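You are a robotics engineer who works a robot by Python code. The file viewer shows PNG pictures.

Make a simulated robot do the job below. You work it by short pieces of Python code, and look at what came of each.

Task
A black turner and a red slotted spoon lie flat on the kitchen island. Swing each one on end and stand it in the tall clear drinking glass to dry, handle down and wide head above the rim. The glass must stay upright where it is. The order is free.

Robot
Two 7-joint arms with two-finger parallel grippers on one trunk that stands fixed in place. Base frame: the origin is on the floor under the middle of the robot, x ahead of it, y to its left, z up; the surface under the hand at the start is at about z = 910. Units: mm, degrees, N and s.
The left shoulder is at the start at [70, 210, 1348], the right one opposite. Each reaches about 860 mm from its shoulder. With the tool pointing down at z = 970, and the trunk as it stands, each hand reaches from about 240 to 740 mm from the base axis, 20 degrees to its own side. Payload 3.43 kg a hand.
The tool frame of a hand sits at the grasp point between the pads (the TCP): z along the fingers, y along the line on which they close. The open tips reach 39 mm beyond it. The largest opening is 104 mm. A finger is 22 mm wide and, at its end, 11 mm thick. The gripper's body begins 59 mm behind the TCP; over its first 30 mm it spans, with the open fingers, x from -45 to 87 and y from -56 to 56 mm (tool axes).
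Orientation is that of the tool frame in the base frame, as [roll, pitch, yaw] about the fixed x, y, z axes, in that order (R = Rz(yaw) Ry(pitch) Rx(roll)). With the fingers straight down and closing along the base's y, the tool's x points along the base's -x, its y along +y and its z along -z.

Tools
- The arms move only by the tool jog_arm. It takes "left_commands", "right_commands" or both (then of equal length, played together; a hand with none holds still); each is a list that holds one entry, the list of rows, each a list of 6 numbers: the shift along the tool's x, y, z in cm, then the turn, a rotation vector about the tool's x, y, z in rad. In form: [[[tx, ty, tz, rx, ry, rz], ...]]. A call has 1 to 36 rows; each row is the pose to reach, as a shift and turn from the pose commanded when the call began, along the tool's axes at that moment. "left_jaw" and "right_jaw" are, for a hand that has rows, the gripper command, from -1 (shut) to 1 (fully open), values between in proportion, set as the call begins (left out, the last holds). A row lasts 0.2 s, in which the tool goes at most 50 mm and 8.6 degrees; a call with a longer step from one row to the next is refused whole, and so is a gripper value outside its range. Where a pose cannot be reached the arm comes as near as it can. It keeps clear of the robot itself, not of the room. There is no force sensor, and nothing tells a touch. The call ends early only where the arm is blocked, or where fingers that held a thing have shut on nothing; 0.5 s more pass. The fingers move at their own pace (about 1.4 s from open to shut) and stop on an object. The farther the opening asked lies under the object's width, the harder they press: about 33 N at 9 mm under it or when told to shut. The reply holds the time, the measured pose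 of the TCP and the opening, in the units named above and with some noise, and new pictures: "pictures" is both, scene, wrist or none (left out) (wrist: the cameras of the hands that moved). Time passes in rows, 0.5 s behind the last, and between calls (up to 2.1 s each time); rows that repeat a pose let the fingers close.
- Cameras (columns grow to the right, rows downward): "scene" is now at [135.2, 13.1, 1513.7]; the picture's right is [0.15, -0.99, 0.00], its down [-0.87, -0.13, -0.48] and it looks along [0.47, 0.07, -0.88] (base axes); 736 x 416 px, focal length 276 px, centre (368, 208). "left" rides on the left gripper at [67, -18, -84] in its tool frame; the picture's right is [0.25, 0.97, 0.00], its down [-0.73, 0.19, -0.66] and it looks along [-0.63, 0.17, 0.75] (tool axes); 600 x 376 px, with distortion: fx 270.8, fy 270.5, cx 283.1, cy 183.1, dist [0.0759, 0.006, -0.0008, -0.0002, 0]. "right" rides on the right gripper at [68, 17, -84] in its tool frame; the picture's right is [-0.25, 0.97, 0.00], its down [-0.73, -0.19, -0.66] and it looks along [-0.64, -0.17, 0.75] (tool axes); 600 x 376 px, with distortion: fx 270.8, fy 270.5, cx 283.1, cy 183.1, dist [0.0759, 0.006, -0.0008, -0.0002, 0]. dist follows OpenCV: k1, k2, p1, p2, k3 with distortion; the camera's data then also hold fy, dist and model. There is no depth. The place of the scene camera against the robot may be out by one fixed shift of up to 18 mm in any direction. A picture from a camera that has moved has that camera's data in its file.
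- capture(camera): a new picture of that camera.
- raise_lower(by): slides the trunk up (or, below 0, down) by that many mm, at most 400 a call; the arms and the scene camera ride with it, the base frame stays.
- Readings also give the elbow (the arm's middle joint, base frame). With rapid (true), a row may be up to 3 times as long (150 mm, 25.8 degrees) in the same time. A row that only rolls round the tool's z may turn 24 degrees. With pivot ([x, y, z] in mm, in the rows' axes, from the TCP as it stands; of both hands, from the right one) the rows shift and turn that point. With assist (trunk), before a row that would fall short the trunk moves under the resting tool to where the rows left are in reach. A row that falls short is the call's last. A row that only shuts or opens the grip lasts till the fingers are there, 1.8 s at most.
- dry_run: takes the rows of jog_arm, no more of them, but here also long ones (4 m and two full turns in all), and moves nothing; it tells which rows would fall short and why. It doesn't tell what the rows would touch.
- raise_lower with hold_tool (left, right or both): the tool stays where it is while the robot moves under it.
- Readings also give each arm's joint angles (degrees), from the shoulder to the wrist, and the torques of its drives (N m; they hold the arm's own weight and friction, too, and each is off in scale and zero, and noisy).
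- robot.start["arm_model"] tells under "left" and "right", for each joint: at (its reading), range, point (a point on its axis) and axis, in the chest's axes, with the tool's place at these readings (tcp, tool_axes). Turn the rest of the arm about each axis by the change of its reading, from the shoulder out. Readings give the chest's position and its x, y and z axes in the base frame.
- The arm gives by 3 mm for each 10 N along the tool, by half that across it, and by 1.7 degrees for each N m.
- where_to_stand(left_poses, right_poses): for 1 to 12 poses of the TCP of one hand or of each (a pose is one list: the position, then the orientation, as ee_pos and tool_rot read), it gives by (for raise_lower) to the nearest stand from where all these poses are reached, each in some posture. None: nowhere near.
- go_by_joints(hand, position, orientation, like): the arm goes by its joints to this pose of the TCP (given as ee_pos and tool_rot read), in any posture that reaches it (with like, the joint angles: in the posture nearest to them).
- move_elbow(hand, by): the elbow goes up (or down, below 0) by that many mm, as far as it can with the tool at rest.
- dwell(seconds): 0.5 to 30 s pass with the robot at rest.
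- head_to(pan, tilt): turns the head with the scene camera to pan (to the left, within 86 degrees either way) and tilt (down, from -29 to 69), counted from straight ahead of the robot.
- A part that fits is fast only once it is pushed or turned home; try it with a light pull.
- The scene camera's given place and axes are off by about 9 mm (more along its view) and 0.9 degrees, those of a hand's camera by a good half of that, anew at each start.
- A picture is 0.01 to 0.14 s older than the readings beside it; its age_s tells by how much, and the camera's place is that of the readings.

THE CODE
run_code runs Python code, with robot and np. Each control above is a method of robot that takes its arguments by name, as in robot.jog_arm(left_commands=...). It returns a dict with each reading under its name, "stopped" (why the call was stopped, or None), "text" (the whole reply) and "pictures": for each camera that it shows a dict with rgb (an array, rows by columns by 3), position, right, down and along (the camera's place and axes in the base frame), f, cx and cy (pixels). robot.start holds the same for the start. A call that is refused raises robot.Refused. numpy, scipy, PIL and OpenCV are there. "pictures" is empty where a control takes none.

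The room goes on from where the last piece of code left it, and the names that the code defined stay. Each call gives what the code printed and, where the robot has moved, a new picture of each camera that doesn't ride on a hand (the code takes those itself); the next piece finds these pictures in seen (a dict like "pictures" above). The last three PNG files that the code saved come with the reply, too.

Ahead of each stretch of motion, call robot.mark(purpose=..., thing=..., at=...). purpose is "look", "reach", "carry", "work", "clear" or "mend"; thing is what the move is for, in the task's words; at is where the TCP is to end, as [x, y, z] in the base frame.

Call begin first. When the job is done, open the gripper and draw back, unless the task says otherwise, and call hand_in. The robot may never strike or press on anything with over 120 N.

Request:
begin()

```text
The code runs in /workdir/runs/start0.
time: 0.0
left_ee_pos: [493.8, 321.1, 1335.2]
left_tool_rot: [-179.9, 0.0, 179.9]
left_finger_gap: 104.0
left_joint angles: [-33.2, 146.2, 42.6, 90.6, -82.2, 43.8, 130.3]
left_joint torques: [14.2, 6.46, 5.56, -4.17, -0.04, -0.08, 0.01]
left_elbow: [254.4, 392.1, 1592.0]
right_ee_pos: [519.8, -118.5, 1304.7]
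right_tool_rot: [179.9, -0.1, -180.0]
right_finger_gap: 104.1
right_joint angles: [130.6, 16.5, -112.3, 87.0, -83.7, 38.8, 154.9]
right_joint torques: [17.91, 0.79, 5.1, -4.46, -0.04, -0.01, -0.02]
right_elbow: [343.1, -281.4, 1566.2]
trunk travel left (down, up): [-843.0, 97.0]
chest position: [4.5, 1.0, 1346.7]
chest axes: [[1.0, 0.0004, -0.004], [-0.0004, 1.0, -0.0008], [0.004, 0.0008, 1.0]]
head pan, tilt: [8.5, 61.3]
at 0 s; pictures: scene
```

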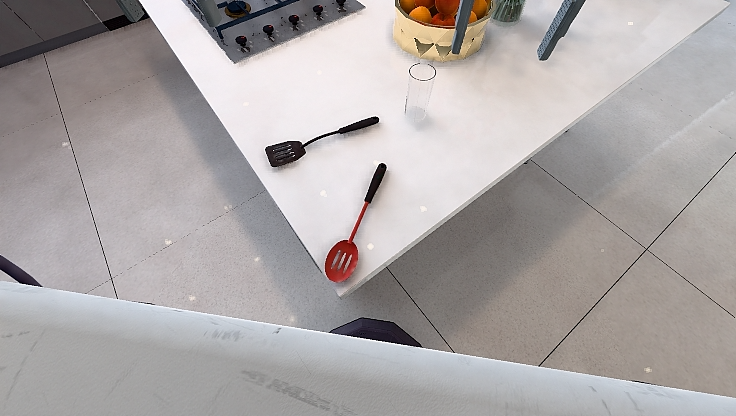

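```python
import numpy as np, cv2
from PIL import Image
s=robot.start
print(s.keys())
for k,v in s.items():
    if k not in('pictures','text'): print(k,v)
p=s['pictures']['scene']
print({k:v for k,v in p.items() if k!='rgb'})
im=Image.fromarray(p['rgb']); im.crop((230,0,530,310)).resize((1200,1240),Image.LANCZOS).save('a.png')
for c in ['left','right']:
    r=robot.capture(camera=c)
    q=r['pictures'][c]
    print({k:v for k,v in q.items() if k!='rgb'})
    globals()['p0'+c]=q
    Image.fromarray(q['rgb']).resize((1200,752),Image.LANCZOS).save(c+'.png')
```

```text
dict_keys(['stopped', 'text', 'time', 'left_ee_pos', 'left_tool_rot', 'left_finger_gap', 'left_joint angles', 'left_joint torques', 'left_elbow', 'right_ee_pos', 'right_tool_rot', 'right_finger_gap', 'right_joint angles', 'right_joint torques', 'right_elbow', 'trunk travel left (down, up)', 'chest position', 'chest axes', 'head pan, tilt', 'pictures', 'arm_model'])
stopped None
time 0.0
left_ee_pos [493.8, 321.1, 1335.2]
left_tool_rot [-179.9, 0.0, 179.9]
left_finger_gap 104.0
left_joint angles [-33.2, 146.2, 42.6, 90.6, -82.2, 43.8, 130.3]
left_joint torques [14.2, 6.46, 5.56, -4.17, -0.04, -0.08, 0.01]
left_elbow [254.4, 392.1, 1592.0]
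right_ee_pos [519.8, -118.5, 1304.7]
right_tool_rot [179.9, -0.1, -180.0]
right_finger_gap 104.1
right_joint angles [130.6, 16.5, -112.3, 87.0, -83.7, 38.8, 154.9]
right_joint torques [17.91, 0.79, 5.1, -4.46, -0.04, -0.01, -0.02]
right_elbow [343.1, -281.4, 1566.2]
trunk travel left (down, up) [-843.0, 97.0]
chest position [4.5, 1.0, 1346.7]
chest axes [[1.0, 0.0004, -0.004], [-0.0004, 1.0, -0.0008], [0.004, 0.0008, 1.0]]
head pan, tilt [8.5, 61.3]
arm_model {'left': {'at': [-33.24, 146.16, 42.6, 90.61, -82.17, 43.79, 130.26], 'range': [[-66.0, 170.0], [-23.0, 147.0], [-147.0, 147.0], [2.0, 144.0], [-84.0, 84.0], [-115.0, 115.0], [-172.0, 172.0]], 'point': [[64.5, 137.7, 0.6], [64.5, 208.4, 0.7], [112.7, 267.7, 74.9], [250.2, 389.0, 245.6], [446.6, 278.9, 246.0], [480.9, 319.0, 191.6], [481.3, 319.0, 136.6]], 'axis': [[0.0, -1.0, -0.0008], [0.8386, 0.0004, -0.5448], [-0.4525, -0.5564, -0.6969], [0.3442, 0.612, -0.712], [-0.4613, -0.5503, -0.696], [-0.7633, 0.6461, -0.005], [-0.0074, -0.001, 1.0]], 'slides': [False, False, False, False, False, False, False], 'tcp': [482.4, 319.2, -7.9], 'tool_axes': [[-1.0, -0.0003, -0.0074], [-0.0003, 1.0, 0.001], [0.0074, 0.001, -1.0]]}, 'right': {'at': [130.58, 16.54, -112.29, 87.03, -83.71, 38.81, 154.9], 'range': [[-66.0, 170.0], [-23.0, 147.0], [-147.0, 147.0], [2.0, 144.0], [-84.0, 84.0], [-115.0, 115.0], [-172.0, 172.0]], 'point': [[64.5, -139.9, 0.4], [64.5, -210.6, 0.3], [141.8, -241.0, 67.1], [335.7, -285.0, 219.3], [465.1, -100.7, 220.2], [508.5, -120.8, 161.5], [508.8, -120.7, 106.5]], 'axis': [[0.0, -1.0, -0.0008], [0.6536, 0.0006, -0.7568], [0.7255, -0.2852, 0.6263], [-0.523, 0.363, 0.7712], [0.7014, -0.3307, 0.6314], [0.424, 0.9057, 0.0034], [0.0069, 0.0005, -1.0]], 'slides': [False, False, False, False, False, False, False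], 'tcp': [509.8, -120.7, -38.0], 'tool_axes': [[-1.0, -0.0002, -0.0069], [-0.0002, 1.0, 0.0005], [0.0069, 0.0005, -1.0]]}}
{'position': array([ 135.2,   13.1, 1513.7]), 'right': array([ 1.48e-01, -9.89e-01,  2.00e-04]), 'down': array([-0.8692, -0.1302, -0.477 ]), 'along': array([ 0.4717,  0.0704, -0.8789]), 'f': 276.1, 'cx': 368.0, 'cy': 208.0, 'age_s': 0.031}
{'position': array([ 424.8,  303.8, 1420. ]), 'right': array([-2.556e-01,  9.668e-01, -4.000e-04]), 'down': array([0.7299, 0.1932, 0.6557]), 'along': array([ 0.634 ,  0.1673, -0.755 ]), 'f': 270.8, 'cx': 283.1, 'cy': 183.1, 'fy': 270.5, 'dist': array([ 0.0759,  0.006 , -0.0008, -0.0002,  0.    ]), 'model': 'radial', 'age_s': 0.033}
{'position': array([ 452.6, -100.4, 1389.2]), 'right': array([ 0.2527,  0.9675, -0.0018]), 'down': array([ 0.73  , -0.1895,  0.6566]), 'along': array([ 0.6351, -0.1672, -0.7541]), 'f': 270.8, 'cx': 283.1, 'cy': 183.1, 'fy': 270.5, 'dist': array([ 0.0759,  0.006 , -0.0008, -0.0002,  0.    ]), 'model': 'radial', 'age_s': 0.029}
at 0 s; pictures: a.png, left.png, right.png
```

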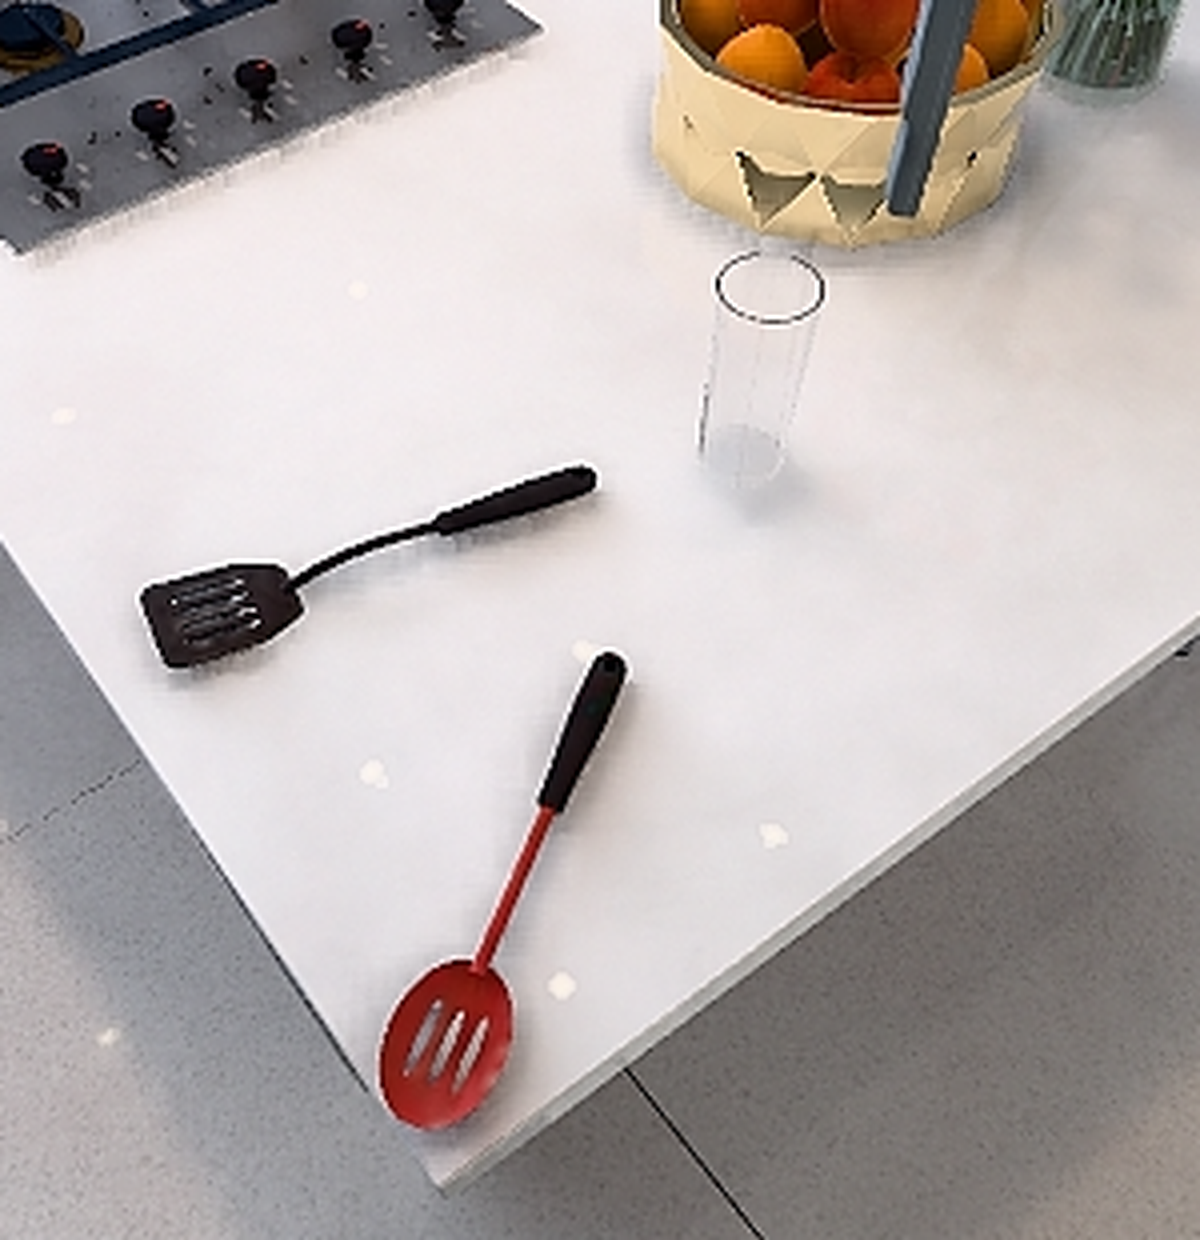

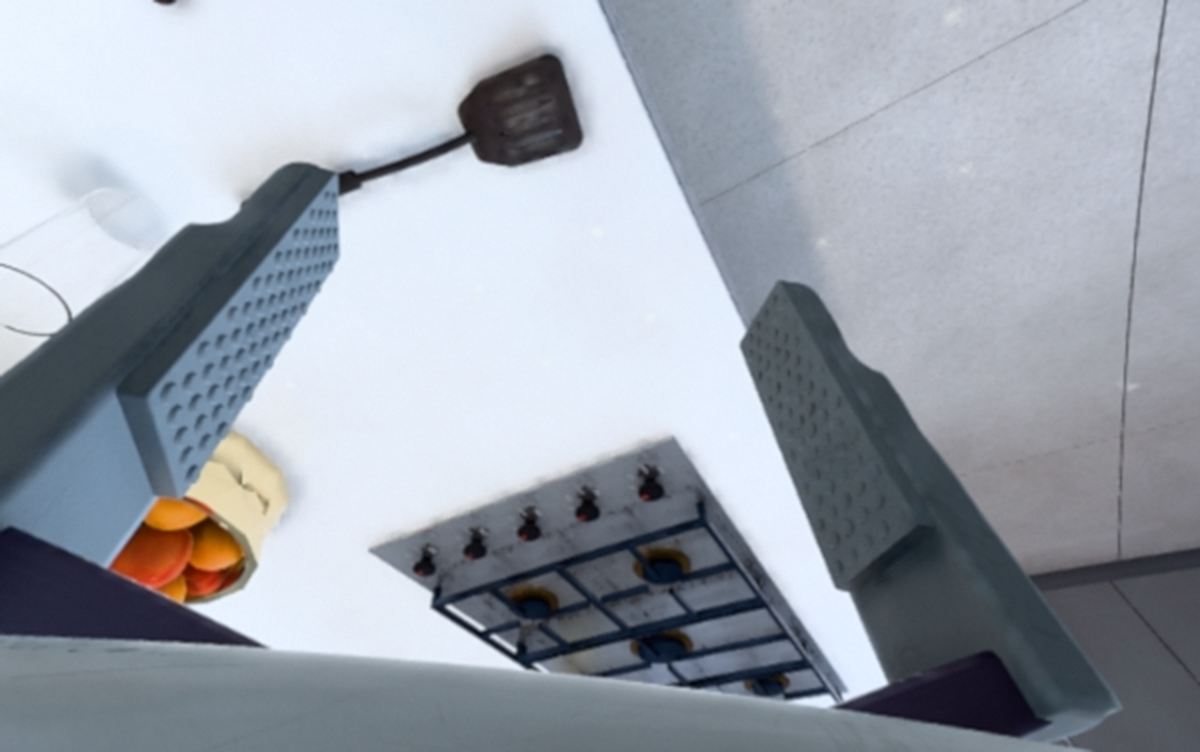

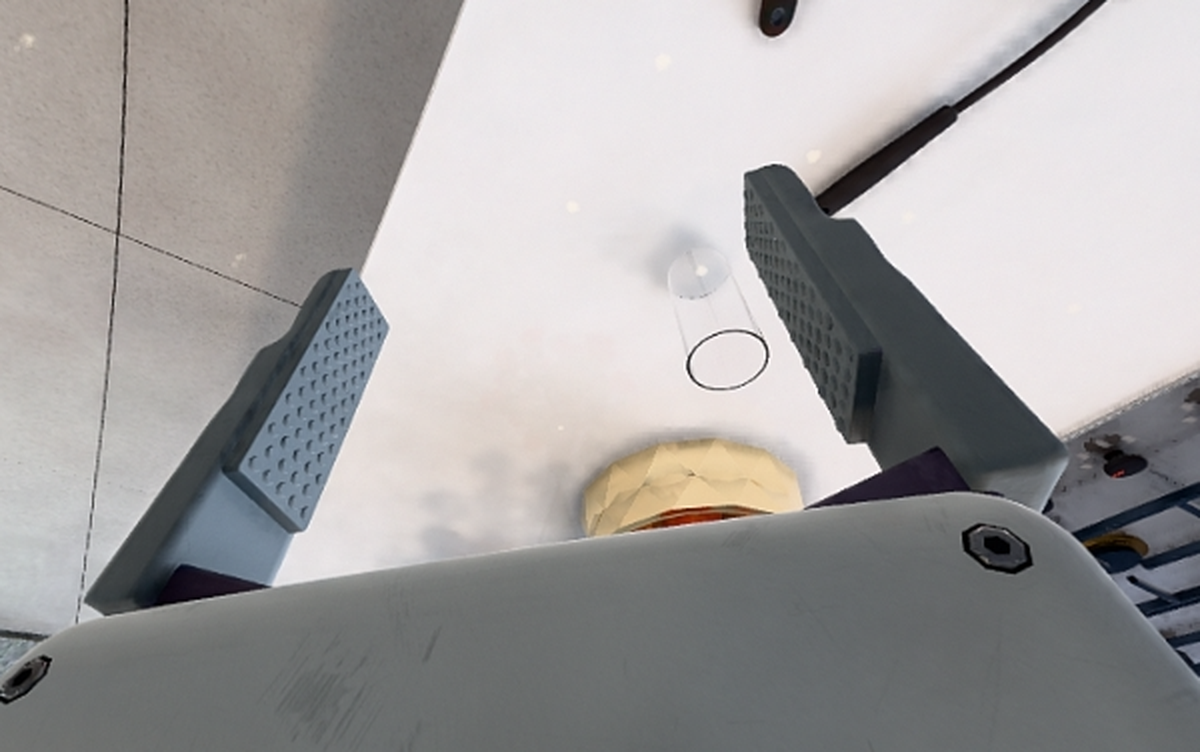

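```python
from scipy.spatial.transform import Rotation as Rot
from scipy.optimize import least_squares
np.set_printoptions(precision=2,suppress=True,linewidth=160)
def Kd(c):
    K=np.array([[c['f'],0,c['cx']],[0,c.get('fy',c['f']),c['cy']],[0,0,1.]])
    return K,np.array(c.get('dist',np.zeros(5)),float)
def ray(c,u,v):
    K,d=Kd(c)
    x,y=cv2.undistortPoints(np.array([[[u,v]]],float),K,d)[0,0]
    r=c['right']*x+c['down']*y+c['along']
    return np.array(c['position'],float),r/np.linalg.norm(r)
def onz(c,u,v,z):
    o,r=ray(c,u,v); return o+r*(z-o[2])/r[2]
def proj(c,P):
    P=np.atleast_2d(np.array(P,float))-c['position']
    Q=np.stack([P@c['right'],P@c['down'],P@c['along']],1)
    K,d=Kd(c)
    return cv2.projectPoints(Q,np.zeros(3),np.zeros(3),K,d)[0][:,0]
def tri(*obs):
    A=np.zeros((3,3));b=np.zeros(3);rs=[]
    for c,u,v in obs:
        o,r=ray(c,u,v);M=np.eye(3)-np.outer(r,r);A+=M;b+=M@o;rs.append((o,M))
    P=np.linalg.solve(A,b)
    return P,[round(float(np.linalg.norm(M@(P-o))),1) for o,M in rs]
S0=robot.start['pictures']['scene'];L0=p0left;R0=p0right
sc=lambda X,Y:(S0,230+(X+.5)/4-.5,(Y+.5)/4-.5)
lc=lambda X,Y:(L0,(X+.5)/2-.5,(Y+.5)/2-.5)
rc=lambda X,Y:(R0,(X+.5)/2-.5,(Y+.5)/2-.5)
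print('rim',tri(sc(770,287),rc(727,360)))
print('base',tri(sc(745,455),rc(698,272)),tri(sc(745,455),rc(698,272),lc(125,218)))
print('turner neck/handle',tri(sc(438,525),rc(953,112),lc(358,180)))
print('turner neck/head',tri(sc(295,583),lc(468,138)))
print('spoon hole',tri(sc(608,668),rc(778,17)))
print('spot',tri(sc(773,834),rc(662,62)),tri(sc(64,415),lc(598,232)))
print('stove corner',tri(sc(18,252),lc(673,437)),tri(sc(543,32),lc(370,550)))
for n,pt in dict(th_end=(595,476),th_neck=(438,525),t_head=(295,583),t_c1=(143,590),t_c2=(172,667),s_end=(612,653),s_neck=(549,808),s_bowl=(480,968),s_tip=(420,1128),gl=(745,455),corner=(443,1185)).items():
    print(n,onz(*sc(*pt),910),onz(*sc(*pt),930))
def crop(c,box,k,name):
    im=Image.fromarray(c['rgb']).crop(box); im.resize((im.width*k,im.height*k),Image.BICUBIC).save(name)
crop(S0,(390,50,450,135),12,'a.png');crop(R0,(320,105,400,205),10,'b.png');crop(S0,(255,105,395,180),9,'c.png')
```

```text
rim (array([ 751.16,  -38.35, 1077.35]), [15.0, 15.0])
base (array([739.97, -40.75, 961.51]), [12.2, 12.2]) (array([768.69, -37.96, 926.72]), [13.8, 14.3, 4.5])
turner neck/handle (array([674.24, 168.43, 922.6 ]), [14.2, 13.1, 2.9])
turner neck/head (array([603.28, 261.23, 940.7 ]), [3.5, 3.5])
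spoon hole (array([566.33,  32.82, 933.39]), [11.1, 11.1])
spot (array([588.27, -69.66, 759.9 ]), [33.7, 33.7]) (array([ 593.98,  366.88, 1074.02]), [4.7, 4.7])
stove corner (array([906.51, 572.08, 946.85]), [2.4, 2.4]) (array([1302.81,  199.96,  941.25]), [7.0, 7.0])
th_end [767.35  75.92 910.  ] [746.41  73.83 930.  ]
th_neck [701.13 183.28 910.  ] [682.38 177.64 930.  ]
t_head [631.95 272.69 910.  ] [615.49 264.09 930.  ]
t_c1 [609.8  377.22 910.  ] [594.08 365.15 930.  ]
t_c2 [547.82 336.   910.  ] [534.15 325.3  930.  ]
s_end [603.73  42.72 910.  ] [588.21  41.74 930.  ]
s_neck [476.85  66.96 910.  ] [465.54  65.18 930.  ]
s_bowl [364.56  90.65 910.  ] [356.96  88.08 930.  ]
s_tip [268.42 106.24 910.  ] [264.01 103.16 930.  ]
gl [806.3  -34.55 910.  ] [784.07 -32.97 930.  ]
corner [240.77  88.02 910.  ] [237.27  85.54 930.  ]
at 0 s; pictures: a.png, b.png, c.png
```

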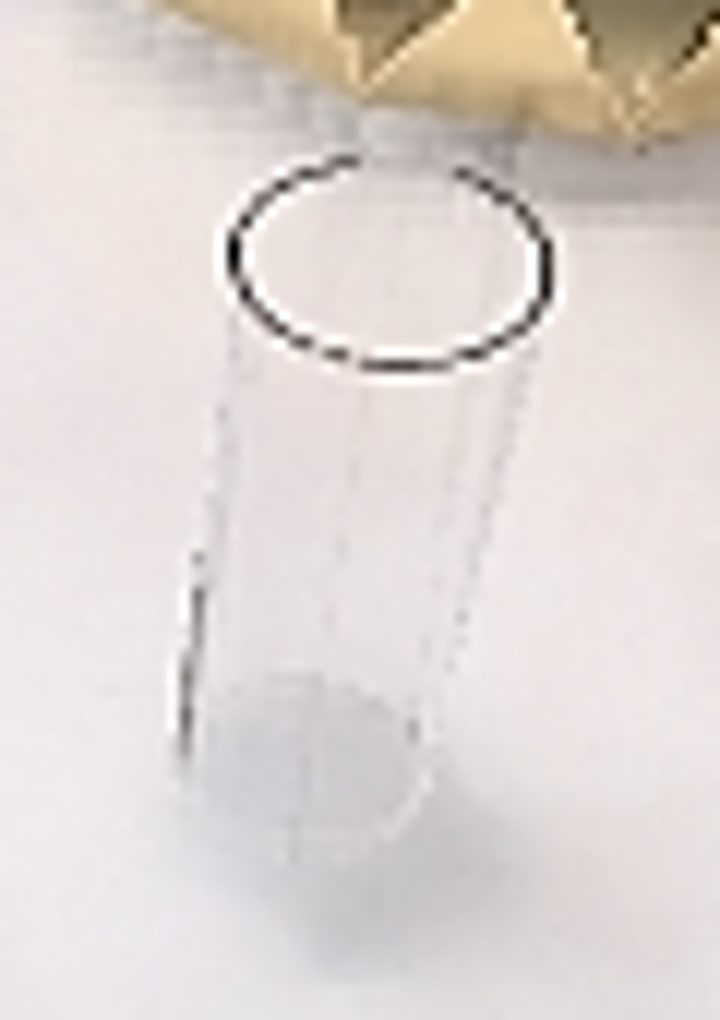

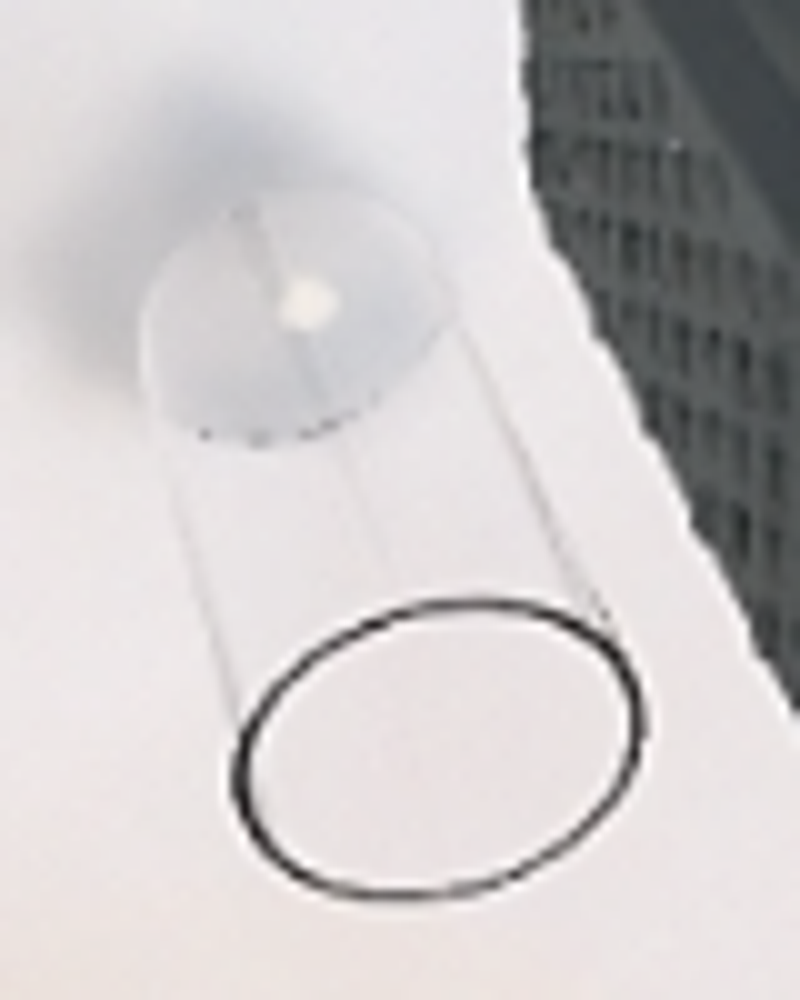

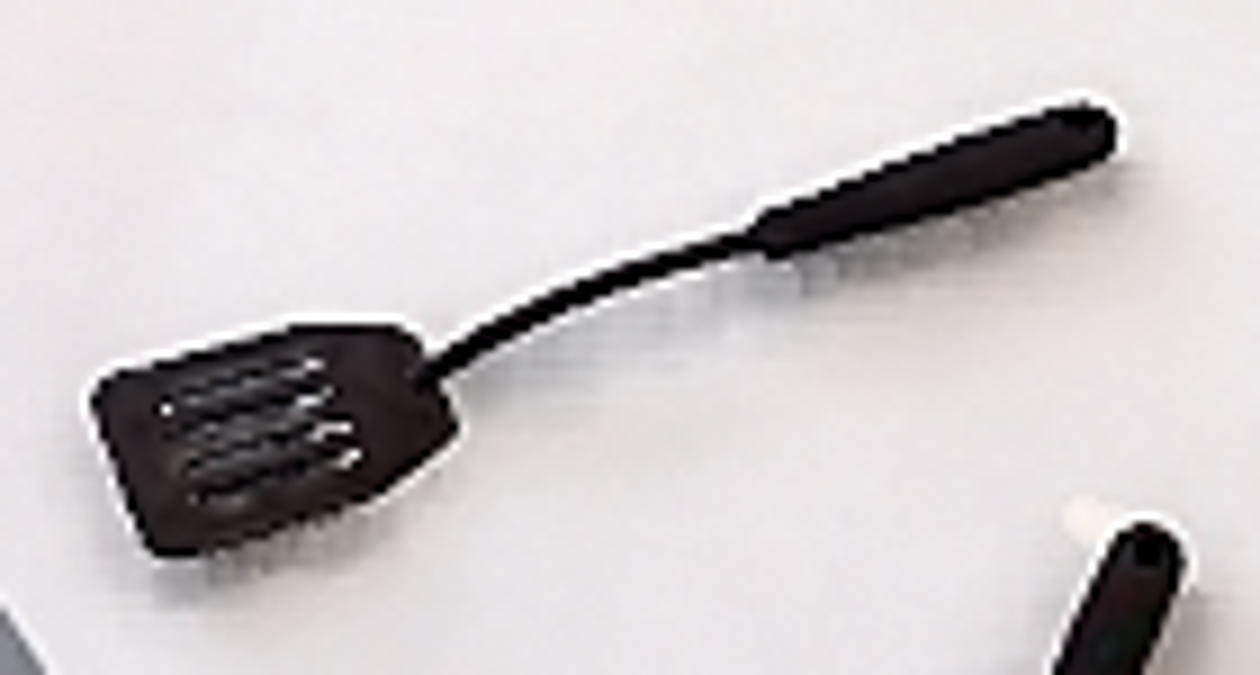

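```python
crop(L0,(150,15,310,110),8,'a.png');crop(L0,(0,75,110,180),10,'b.png');crop(R0,(360,0,570,120),6,'c.png')
for n,c in dict(rimR=rc(727,360),baseR=rc(698,272),baseL=lc(125,218),neckR=rc(953,112),neckL=lc(358,180),headL=lc(468,138),holeR=rc(778,17),endR=rc(771,36),endL=lc(163,3)).items():
    print(n,onz(*c,910),onz(*c,930))
print(tri(rc(698,272),lc(125,218)),tri(rc(953,112),lc(358,180)),tri(rc(771,36),lc(163,3)))
```

```text
rimR [892.73 -25.23 910.  ] [874.36 -28.37 930.  ]
baseR [766.55 -45.96 910.  ] [753.45 -48.23 930.  ]
baseL [778.5  -43.95 910.  ] [764.63 -30.31 930.  ]
neckR [672.1  161.41 910.  ] [662.94 150.49 930.  ]
neckL [677.51 166.44 910.  ] [667.6  171.83 930.  ]
headL [611.62 260.97 910.  ] [604.3  262.65 930.  ]
holeR [566.98  28.5  910.  ] [562.2   23.12 930.  ]
endR [577.53  23.83 910.  ] [572.32  18.65 930.  ]
endL [579.94  30.03 910.  ] [573.86  40.76 930.  ]
(array([775.17, -44.99, 906.01]), [5.0, 5.0]) (array([677.42, 165.15, 904.46]), [2.5, 2.5]) (array([580.91,  26.  , 902.27]), [1.3, 1.3])
at 0 s; pictures: a.png, b.png, c.png
```

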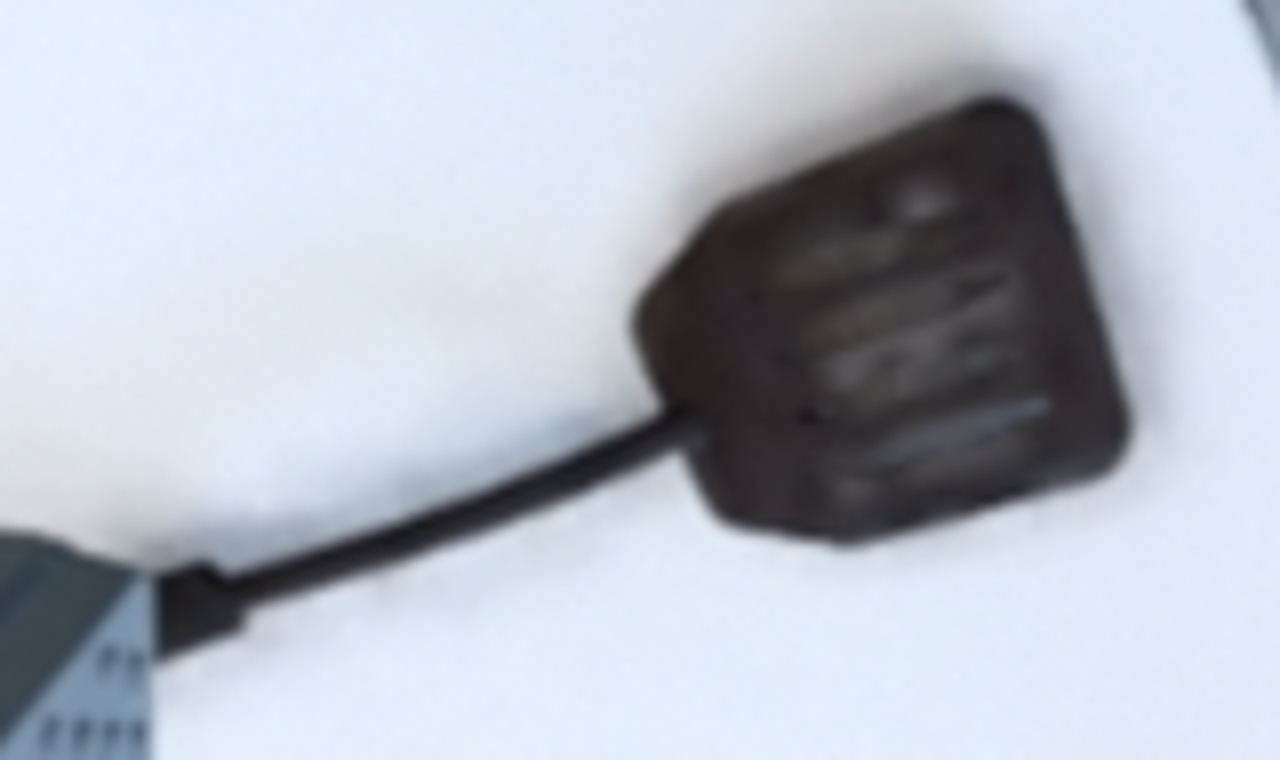

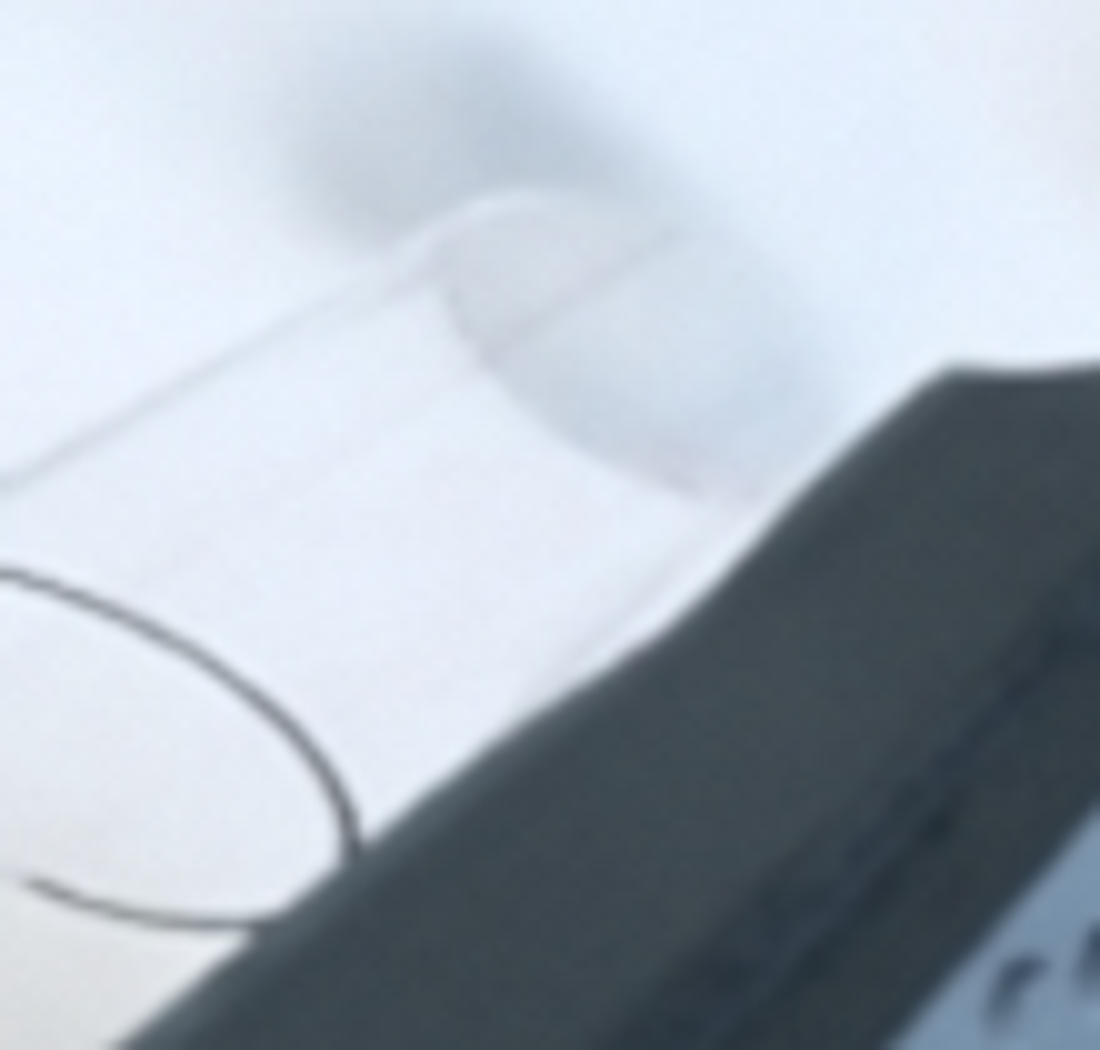

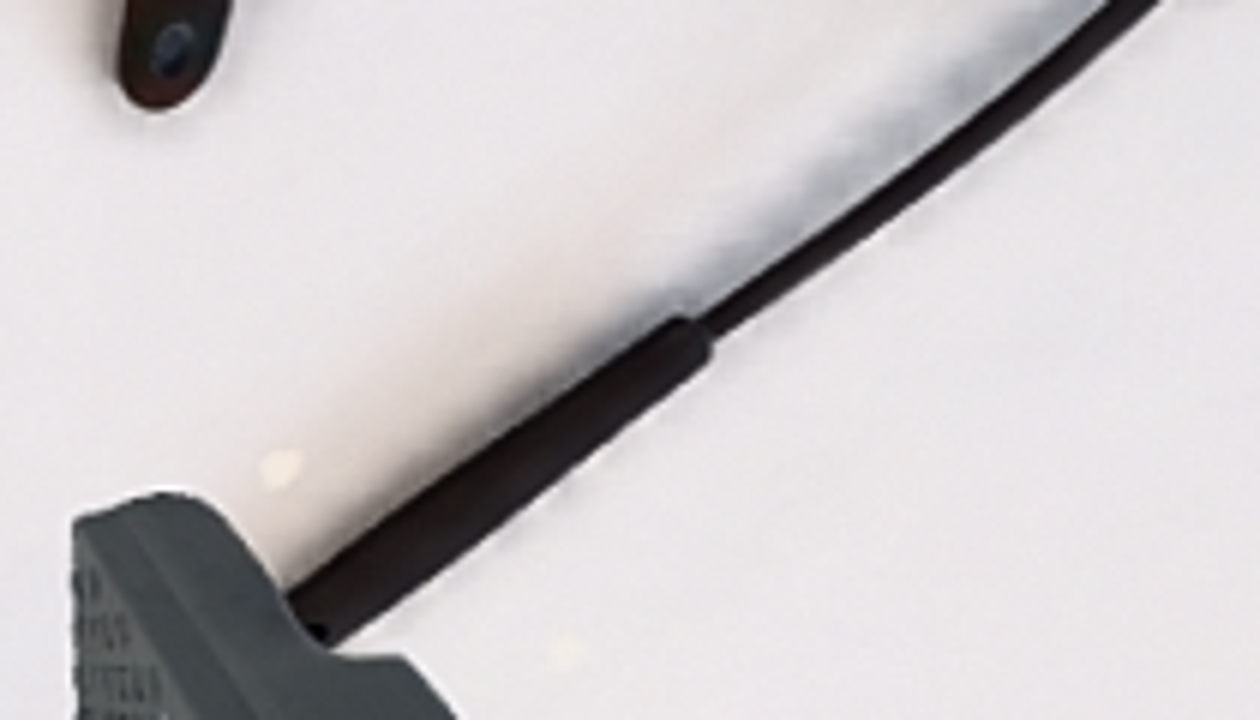

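```python
def cp(box,k): return lambda X,Y:(box[0]+(X+.5)/k-.5,box[1]+(Y+.5)/k-.5)
def corr(c,p):
    M=np.stack([c['right'],c['down'],c['along']],1)
    U,_,Vt=np.linalg.svd(M);M=U@Vt
    M2=M@Rot.from_rotvec(np.radians(p[3:6])).as_matrix()
    d=dict(c);d['position']=np.array(c['position'])+M@p[:3];d['right'],d['down'],d['along']=M2.T
    return d
views={'S0':('scene',S0),'L0':('left',L0),'R0':('right',R0)}
sa=cp((390,50),12);rb=cp((320,105),10);scc=cp((255,105),9);la=cp((150,15),8);lb=cp((0,75),10);rcc=cp((360,0),6);s4=cp((230,0),4);h2=cp((0,0),2)
pts={
 't_neck':[('S0',scc(755,237)),('L0',la(232,592)),('R0',rcc(703,330))],
 't_head':[('S0',scc(432,372)),('L0',la(680,428))],
 't_c1':[('S0',scc(92,385)),('L0',la(1123,460))],
 't_c2':[('S0',scc(155,552)),('L0',la(1020,102))],
 's_end':[('S0',scc(1155,524)),('L0',h2(163,3)),('R0',rcc(150,108))],
 's_hole':[('S0',scc(1148,552)),('R0',rcc(172,50))],
 'st1':[('S0',s4(18,254)),('L0',h2(674,436))],
 'st2':[('S0',s4(545,32)),('L0',h2(369,550))],
}
rim={'S0':[sa(*a) for a in [(232,255),(250,210),(300,174),(350,161),(480,181),(530,222),(548,270),(525,322),(470,354),(400,366),(300,345),(255,310)]],
 'R0':[rb(*a) for a in [(240,780),(265,710),(330,645),(400,613),(480,603),(570,620),(620,660),(638,720),(615,790),(550,853),(480,885),(400,896),(310,877),(260,835)]],
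 'L0':[lb(*a) for a in [(5,572),(100,605),(200,658),(290,730),(340,800),(352,845),(250,924),(170,922),(90,905),(30,880)]]}
base={'S0':[sa(*a) for a in [(310,675),(400,705),(432,770),(390,840),(230,700)]],
 'R0':[rb(*a) for a in [(143,350),(170,265),(240,205),(330,187),(420,220),(452,290),(380,398),(320,432),(260,442),(200,432)]],
 'L0':[lb(*a) for a in [(440,290),(490,360),(570,435),(690,493),(450,225),(540,192),(680,225)]]}
edge1={'S0':[s4(2,542),s4(200,835),s4(365,1085)],'L0':[h2(601,2),h2(690,200),h2(742,325)]}
def BA(verbose=True,zs=4):
    names=list(pts)
    X0=[tri(*[(views[v][1],*uv) for v,uv in pts[n]])[0] for n in names]
    x0=np.concatenate([np.zeros(18),[770,-42,1070,32,28,910],np.ravel(X0)])
    def cams(x):
        P={'scene':x[0:6],'left':x[6:12],'right':x[12:18]}
        return {v:corr(c,P[k]) for v,(k,c) in views.items()},P
    def f(x):
        C,P=cams(x);r=[]
        r+=list(P['scene']/[10,10,13,.7,.7,.7])+list(P['left']/[3,3,4,.4,.4,.4])+list(P['right']/[3,3,4,.4,.4,.4])
        gx,gy,gz,gr,br,zt=x[18:24]
        r.append((zt-910)/zs)
        for i,n in enumerate(names):
            X=x[24+3*i:27+3*i]
            for v,uv in pts[n]: r+=list((proj(C[v],X)[0]-uv)/.7)
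            if n.startswith('st'): r.append((X[2]-zt-2)/2)
        for D,z,rr,sg in((rim,gz,gr,.7),(base,zt+4,br,1.5)):
            for v,l in D.items():
                for uv in l:
                    Q=onz(C[v],*uv,z);dist=np.linalg.norm(Q-C[v]['position'])
                    r.append((np.hypot(Q[0]-gx,Q[1]-gy)-rr)/(dist/270)/sg)
        return np.array(r)
    o=least_squares(f,x0,loss='soft_l1',f_scale=2)
    x=o.x;sd=np.sqrt(np.diag(np.linalg.inv(o.jac.T@o.jac)))
    C,P=cams(x)
    if verbose:
        print('cost',o.cost,len(o.fun));print(P);print('glass',x[18:24],sd[18:24])
        for i,n in enumerate(names):
            X=x[24+3*i:27+3*i];print(n,X,sd[24+3*i:27+3*i],[np.round(np.linalg.norm(proj(C[v],X)[0]-uv),1) for v,uv in pts[n]])
    return C,P,x
C,PP,xx=BA()
for n,pt in dict(th_end=(597,476),s_end=(612,653),s_neck=(549,808),s_bowl=(480,968),s_tip=(420,1128),s_l=(381,1050),s_r=(513,1030),corner=(443,1185),basket=(850,245),basket_top=(850,112)).items():
    print(n,onz(C['S0'],*s4(*pt),910),onz(C['S0'],*s4(*pt),930))
```

```text
cost 11.69994896265697 115
{'scene': array([12.89, 11.22,  5.71, -0.42, -0.52,  0.54]), 'left': array([-1.08, -1.35,  4.06,  0.17, -0.18,  0.18]), 'right': array([ 2.  ,  2.33, -9.49, -0.3 ,  0.47,  0.  ])}
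glass [ 773.23  -38.98 1050.31   32.68   30.66  908.3 ] [4.91 3.57 3.18 0.42 0.89 3.82]
t_neck [667.99 168.15 921.26] [4.72 3.39 4.75] [np.float64(0.2), np.float64(0.3), np.float64(0.3)]
t_head [608.73 260.41 910.98] [4.71 3.5  6.18] [np.float64(0.4), np.float64(0.2)]
t_c1 [586.99 357.63 917.79] [4.74 3.99 6.89] [np.float64(0.6), np.float64(0.4)]
t_c2 [526.84 319.09 919.25] [4.19 3.61 6.33] [np.float64(0.2), np.float64(0.1)]
s_end [577.83  31.29 912.48] [4.22 3.41 4.59] [np.float64(1.0), np.float64(0.5), np.float64(0.3)]
s_hole [564.7   33.27 920.85] [4.52 3.57 6.4 ] [np.float64(0.3), np.float64(0.2)]
st1 [934.59 587.04 909.98] [7.81 6.87 4.32] [np.float64(0.4), np.float64(0.3)]
st2 [1333.61  190.63  910.22] [12.55  5.73  4.31] [np.float64(0.1), np.float64(0.1)]
th_end [741.34  63.29 910.  ] [720.74  61.13 930.  ]
s_end [582.37  33.08 910.  ] [567.12  31.94 930.  ]
s_neck [459.34  57.38 910.  ] [448.24  55.42 930.  ]
s_bowl [349.99  81.17 910.  ] [342.58  78.41 930.  ]
s_tip [255.97  97.01 910.  ] [251.72  93.72 930.  ]
s_l [294.88 126.94 910.  ] [289.32 122.64 930.  ]
s_r [316.39  56.55 910.  ] [310.1   54.62 930.  ]
corner [228.73  79.22 910.  ] [225.4   76.53 930.  ]
basket [1035.04 -115.19  910.  ] [1004.53 -111.33  930.  ]
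basket_top [1231.7  -111.41  910.  ] [1194.57 -107.68  930.  ]
at 0 s; pictures: none, as the robot has not moved
```

```python
last=robot.start
def pose(h,r=None):
    r=r or last
    return np.array(r[h+'_ee_pos'],float),Rot.from_euler('xyz',r[h+'_tool_rot'],degrees=True)
def Rxz(x,z):
    z=np.array(z,float);z/=np.linalg.norm(z);x=np.array(x,float);x-=z*(x@z);x/=np.linalg.norm(x)
    return Rot.from_matrix(np.stack([x,np.cross(z,x),z],1))
def Rup(az,lean=0):
    a=np.radians(az);l=np.radians(lean);f=np.array([np.cos(a),np.sin(a),0]);u=np.array([0,0,1.])
    return Rxz(u*np.cos(l)+f*np.sin(l),f*np.cos(l)-u*np.sin(l))
def rows(h,poses,start=None):
    p0,R0_=start or pose(h)
    return [[float(a) for a in np.concatenate([R0_.inv().apply(np.array(p,float)-p0)/10,(R0_.inv()*R).as_rotvec()])] for p,R in poses]
def pl(p,R): return [float(a) for a in list(p)+list(R.as_euler('xyz',degrees=True))]
G=np.array([773,-39,0.])
Rt=Rxz([-.55,.835,0],[0,0,-1]);pt_=np.array([643,207,952.])
Rs=Rxz([-.981,.193,0],[0,0,-1]);ps_=np.array([409,66,952.])
def seq(pg,Rg,az):
    Ru=Rup(az);c=G-Ru.apply([0,0,30])
    return [(pg+[0,0,100],Rg),(pg,Rg),(pg+[0,0,100],Rg),(c+[0,0,1260],Ru),(c+[0,0,1095],Ru),(c+[0,0,1090]+Ru.apply([0,0,30]),Rup(az,10))]
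for az in(-20,-35,-50):
    q=seq(pt_,Rt,az)
    print('L',az,robot.dry_run(left_commands=[rows('left',q)])['text'])
    print(robot.where_to_stand(left_poses=[pl(*a) for a in q])['text'])
for az in(0,15,30,45):
    q=seq(ps_,Rs,az)
    print('R',az,robot.dry_run(right_commands=[rows('right',q)])['text'])
    print(robot.where_to_stand(right_poses=[pl(*a) for a in q])['text'])
```

```text
L -20 left hand would fall short: row 1, 2, 3, 4, 5, 6 (row 1: joint 2, 5 at its end (1 is at the shoulder); short by 194.0 mm and 32.0 degrees; another posture of the arm reaches the last pose; with assist the robot looks for a place from which the rows are in reach)
solution.py:74: UserWarning: Gimbal lock detected. Setting third angle to zero since it is not possible to uniquely determine all angles.
by: -100.0
L -35 left hand would fall short: row 1, 2, 3, 4, 5, 6 (row 1: joint 2, 5 at its end (1 is at the shoulder); short by 194.0 mm and 32.0 degrees; another posture of the arm reaches the last pose; with assist the robot looks for a place from which the rows are in reach)
by: -100.0
L -50 left hand would fall short: row 1, 2, 3, 4, 5, 6 (row 1: joint 2, 5 at its end (1 is at the shoulder); short by 194.0 mm and 32.0 degrees; another posture of the arm reaches the last pose; with assist the robot looks for a place from which the rows are in reach)
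by: -100.0
R 0 right hand would fall short: row 1, 2, 3, 4, 5, 6 (row 1: joint 5, 7 at its end (1 is at the shoulder); short by 244.0 mm and 8.0 degrees; another posture of the arm reaches the last pose; with assist the robot looks for a place from which the rows are in reach)
by: -200.0
R 15 right hand would fall short: row 1, 2, 3, 4, 5, 6 (row 1: joint 5, 7 at its end (1 is at the shoulder); short by 244.0 mm and 8.0 degrees; another posture of the arm reaches the last pose; with assist the robot looks for a place from which the rows are in reach)
by: -200.0
R 30 right hand would fall short: row 1, 2, 3, 4, 5, 6 (row 1: joint 5, 7 at its end (1 is at the shoulder); short by 244.0 mm and 8.0 degrees; another posture of the arm reaches the last pose; with assist the robot looks for a place from which the rows are in reach)
by: -200.0
R 45 right hand would fall short: row 1, 2, 3, 4, 5, 6 (row 1: joint 5, 7 at its end (1 is at the shoulder); short by 244.0 mm and 8.0 degrees; another posture of the arm reaches the last pose; with assist the robot looks for a place from which the rows are in reach)
by: -200.0
at 0 s; pictures: scene
```

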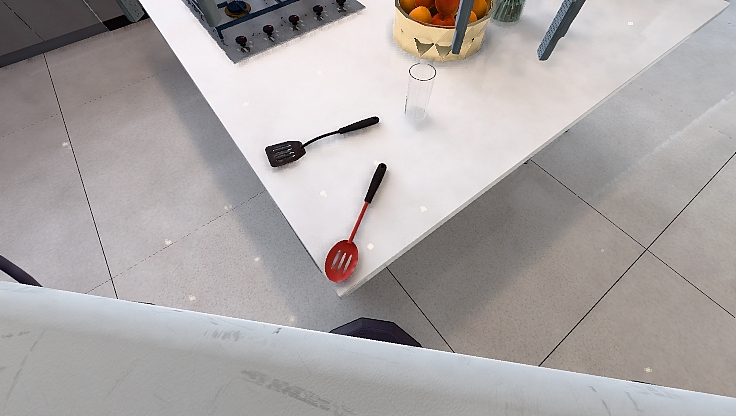

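```python
import warnings;warnings.filterwarnings('ignore')
AM=robot.start['arm_model']
CH=np.array(robot.start['chest position']);CA=np.array(robot.start['chest axes']).T
def rotm(a,t):
    K=np.array([[0,-a[2],a[1]],[a[2],0,-a[0]],[-a[1],a[0],0]]);return np.eye(3)+np.sin(t)*K+(1-np.cos(t))*K@K
MD={h:dict(at=np.array(m['at']),rg=np.array(m['range']),pt=np.array(m['point']),ax=np.array(m['axis'])/np.linalg.norm(m['axis'],axis=1)[:,None],tcp=np.array(m['tcp']),T=np.array(m['tool_axes']).T) for h,m in AM.items()}
def fk(h,q,dz=0):
    m=MD[h];R=CA.copy();t=CH+[0,0,dz];P=[];A=[]
    for i in range(7):
        P.append(R@m['pt'][i]+t);A.append(R@m['ax'][i])
        Ri=rotm(m['ax'][i],np.radians(q[i]-m['at'][i]))
        t=t+R@(m['pt'][i]-Ri@m['pt'][i]);R=R@Ri
    return R@m['tcp']+t,R@m['T'],np.array(P),np.array(A)
def ik(h,p,Rm,q0,dz=0,it=80,cen=0.0):
    m=MD[h];q=np.array(q0,float);lo,hi=m['rg'].T
    for k in range(it):
        t,R,P,A=fk(h,q,dz)
        e=np.concatenate([(p-t)/300,cv2.Rodrigues(Rm@R.T)[0].ravel()])
        if np.linalg.norm(e)<1e-3 and (cen==0 or k>12):break
        J=np.vstack([np.cross(A,t-P).T/300,A.T])
        Ji=J.T@np.linalg.inv(J@J.T+1e-3*np.eye(6))
        dq=Ji@e
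        if cen and k<=10:
            u=(2*q-lo-hi)/(hi-lo);dq+=(np.eye(7)-Ji@J)@(-cen*u**5)
        dq=np.degrees(dq);dq*=min(1,20/max(1e-9,abs(dq).max()))
        q=np.clip(q+dq,lo,hi)
    return q,np.linalg.norm(e)
def marg(h,q): lo,hi=MD[h]['rg'].T;return np.minimum(q-lo,hi-q).min()
for h in MD: print(fk(h,MD[h]['at'])[0]); print(fk(h,np.zeros(7)))
rng=np.random.default_rng(0)
def sols(h,p,R,dz,n=60):
    lo,hi=MD[h]['rg'].T;out=[]
    for i in range(n):
        q,e=ik(h,p,R.as_matrix(),rng.uniform(lo,hi),dz,it=50)
        if e<2e-3 and all(abs(q-o).max()>15 for o in out): out.append(q)
    return sorted(out,key=lambda q:-marg(h,q))
for h,q in(('left',seq(pt_,Rt,-30)),('right',seq(ps_,Rs,20))):
    for i in(1,4):
        print(h,i)
        for o in sols(h,*q[i],-150)[:9]: print('  ',o,round(marg(h,o)),fk(h,o,-150)[2][3])
```

```text
[ 486.74  320.39 1336.62]
(array([ 69.11, 209.49, 493.37]), array([[-1., -0.,  0.],
       [-0.,  1., -0.],
       [-0., -0., -1.]]), array([[  68.95,  138.73, 1346.93],
       [  68.9 ,  209.43, 1346.97],
       [  68.92,  209.37, 1240.45],
       [  99.28,  209.35,  991.78],
       [  69.02,  209.4 ,  768.67],
       [  69.01,  209.4 ,  692.88],
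       [  69.06,  209.43,  637.88]]), array([[ 0., -1.,  0.],
       [ 1.,  0.,  0.],
       [-0.,  0.,  1.],
       [ 0., -1.,  0.],
       [ 1.,  0.,  0.],
       [ 0., -1.,  0.],
       [-0.,  0.,  1.]]))
[ 514.2  -119.53 1306.76]
(array([  69.22, -209.59,  493.47]), array([[-1., -0.,  0.],
       [-0.,  1., -0.],
       [-0., -0., -1.]]), array([[  69.06, -138.87, 1346.95],
       [  69.05, -209.57, 1346.98],
       [  69.11, -209.58, 1240.39],
       [  99.45, -209.55,  991.84],
       [  69.1 , -209.48,  768.7 ],
       [  69.09, -209.48,  692.98],
       [  69.2 , -209.52,  637.98]]), array([[ 0., -1.,  0.],
       [-1., -0., -0.],
       [ 0., -0., -1.],
       [ 0., -1., -0.],
       [-1., -0., -0.],
       [ 0., -1.,  0.],
       [ 0., -0., -1.]]))
left 1
   [ 103.86   12.57 -127.15   51.71  -70.65   31.41   73.46] 13 [ 414.96  263.18 1263.44]
   [110.65 -10.32 147.    61.19  48.91  41.73 157.14] 0 [ 407.64  162.16 1297.37]
   [ 110.68    9.82 -147.     61.3   -48.64   41.8    90.27] 0 [ 407.94  253.76 1297.69]
   [104.69 -12.85 129.59  52.87  68.52  32.88 172.  ] 0 [ 413.8   153.28 1267.36]
   [  97.98   12.89 -109.35   41.86  -84.     18.25   61.96] 0 [ 419.49  260.78 1235.94]
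left 4
   [  79.13   22.46  -94.31   82.22   14.71  -29.   -100.07] 45 [ 402.16  317.2  1130.63]
   [  63.66   19.77  -66.63   82.65    3.96  -26.81 -119.66] 43 [ 382.21  303.36 1055.21]
   [  90.5    20.17 -114.63   81.74   21.72  -32.21  -85.41] 32 [ 411.88  306.07 1187.27]
   [  46.13    3.83  -27.26   82.28  -13.57  -28.63 -151.1 ] 21 [343.75 219.32 970.16]
   [ 106.21    8.7  -147.     80.77   30.77  -40.53  -58.43] 0 [ 415.52  246.88 1271.21]
   [ 41.33 -22.14  12.35  80.98 -29.   -38.18 172.  ] 0 [310.09  81.59 967.7 ]
   [  41.33  -10.81   -4.43   81.56  -23.45  -33.29 -172.  ] 0 [321.74 140.51 955.3 ]
right 1
   [ 117.09   -7.96 -118.49  104.42  -52.5    18.49 -147.13] 15 [ 385.45 -133.87 1342.59]
   [  99.65   -3.22  -95.87  100.43  -81.95    8.32 -155.1 ] 2 [ 417.45 -159.36 1253.05]
   [ 135.42  -23.   -145.25  106.9   -10.82   24.42 -133.49] 0 [ 311.44  -54.82 1407.54]
right 4
   [  65.13   27.78  -72.61   89.68   12.02  -36.21 -117.5 ] 51 [ 370.24 -349.4  1067.39]
   [  84.8    28.87 -105.     89.19   21.21  -40.14  -95.64] 42 [ 392.21 -355.29 1159.71]
   [  52.49   21.15  -49.78   89.89    4.01  -34.78 -133.8 ] 38 [ 350.4  -316.03 1005.75]
   [  97.22   24.42 -126.16   88.82   26.02  -43.99  -79.95] 21 [ 402.19 -334.01 1221.14]
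   [  42.91    9.64  -27.65   89.89   -5.16  -34.91 -151.85] 20 [ 328.78 -255.08  957.13]
   [  37.87   -5.92   -5.75   89.56  -14.87  -37.1  -172.  ] 0 [ 309.54 -169.82  936.89]
   [ 38.73 -23.    17.11  89.04 -23.34 -41.57 166.1 ] 0 [298.38 -78.92 957.4 ]
   [ 107.92   15.52 -147.     88.53   29.21  -49.09  -61.18] 0 [ 406.7  -288.6  1279.43]
at 0 s; pictures: none, as the robot has not moved
```

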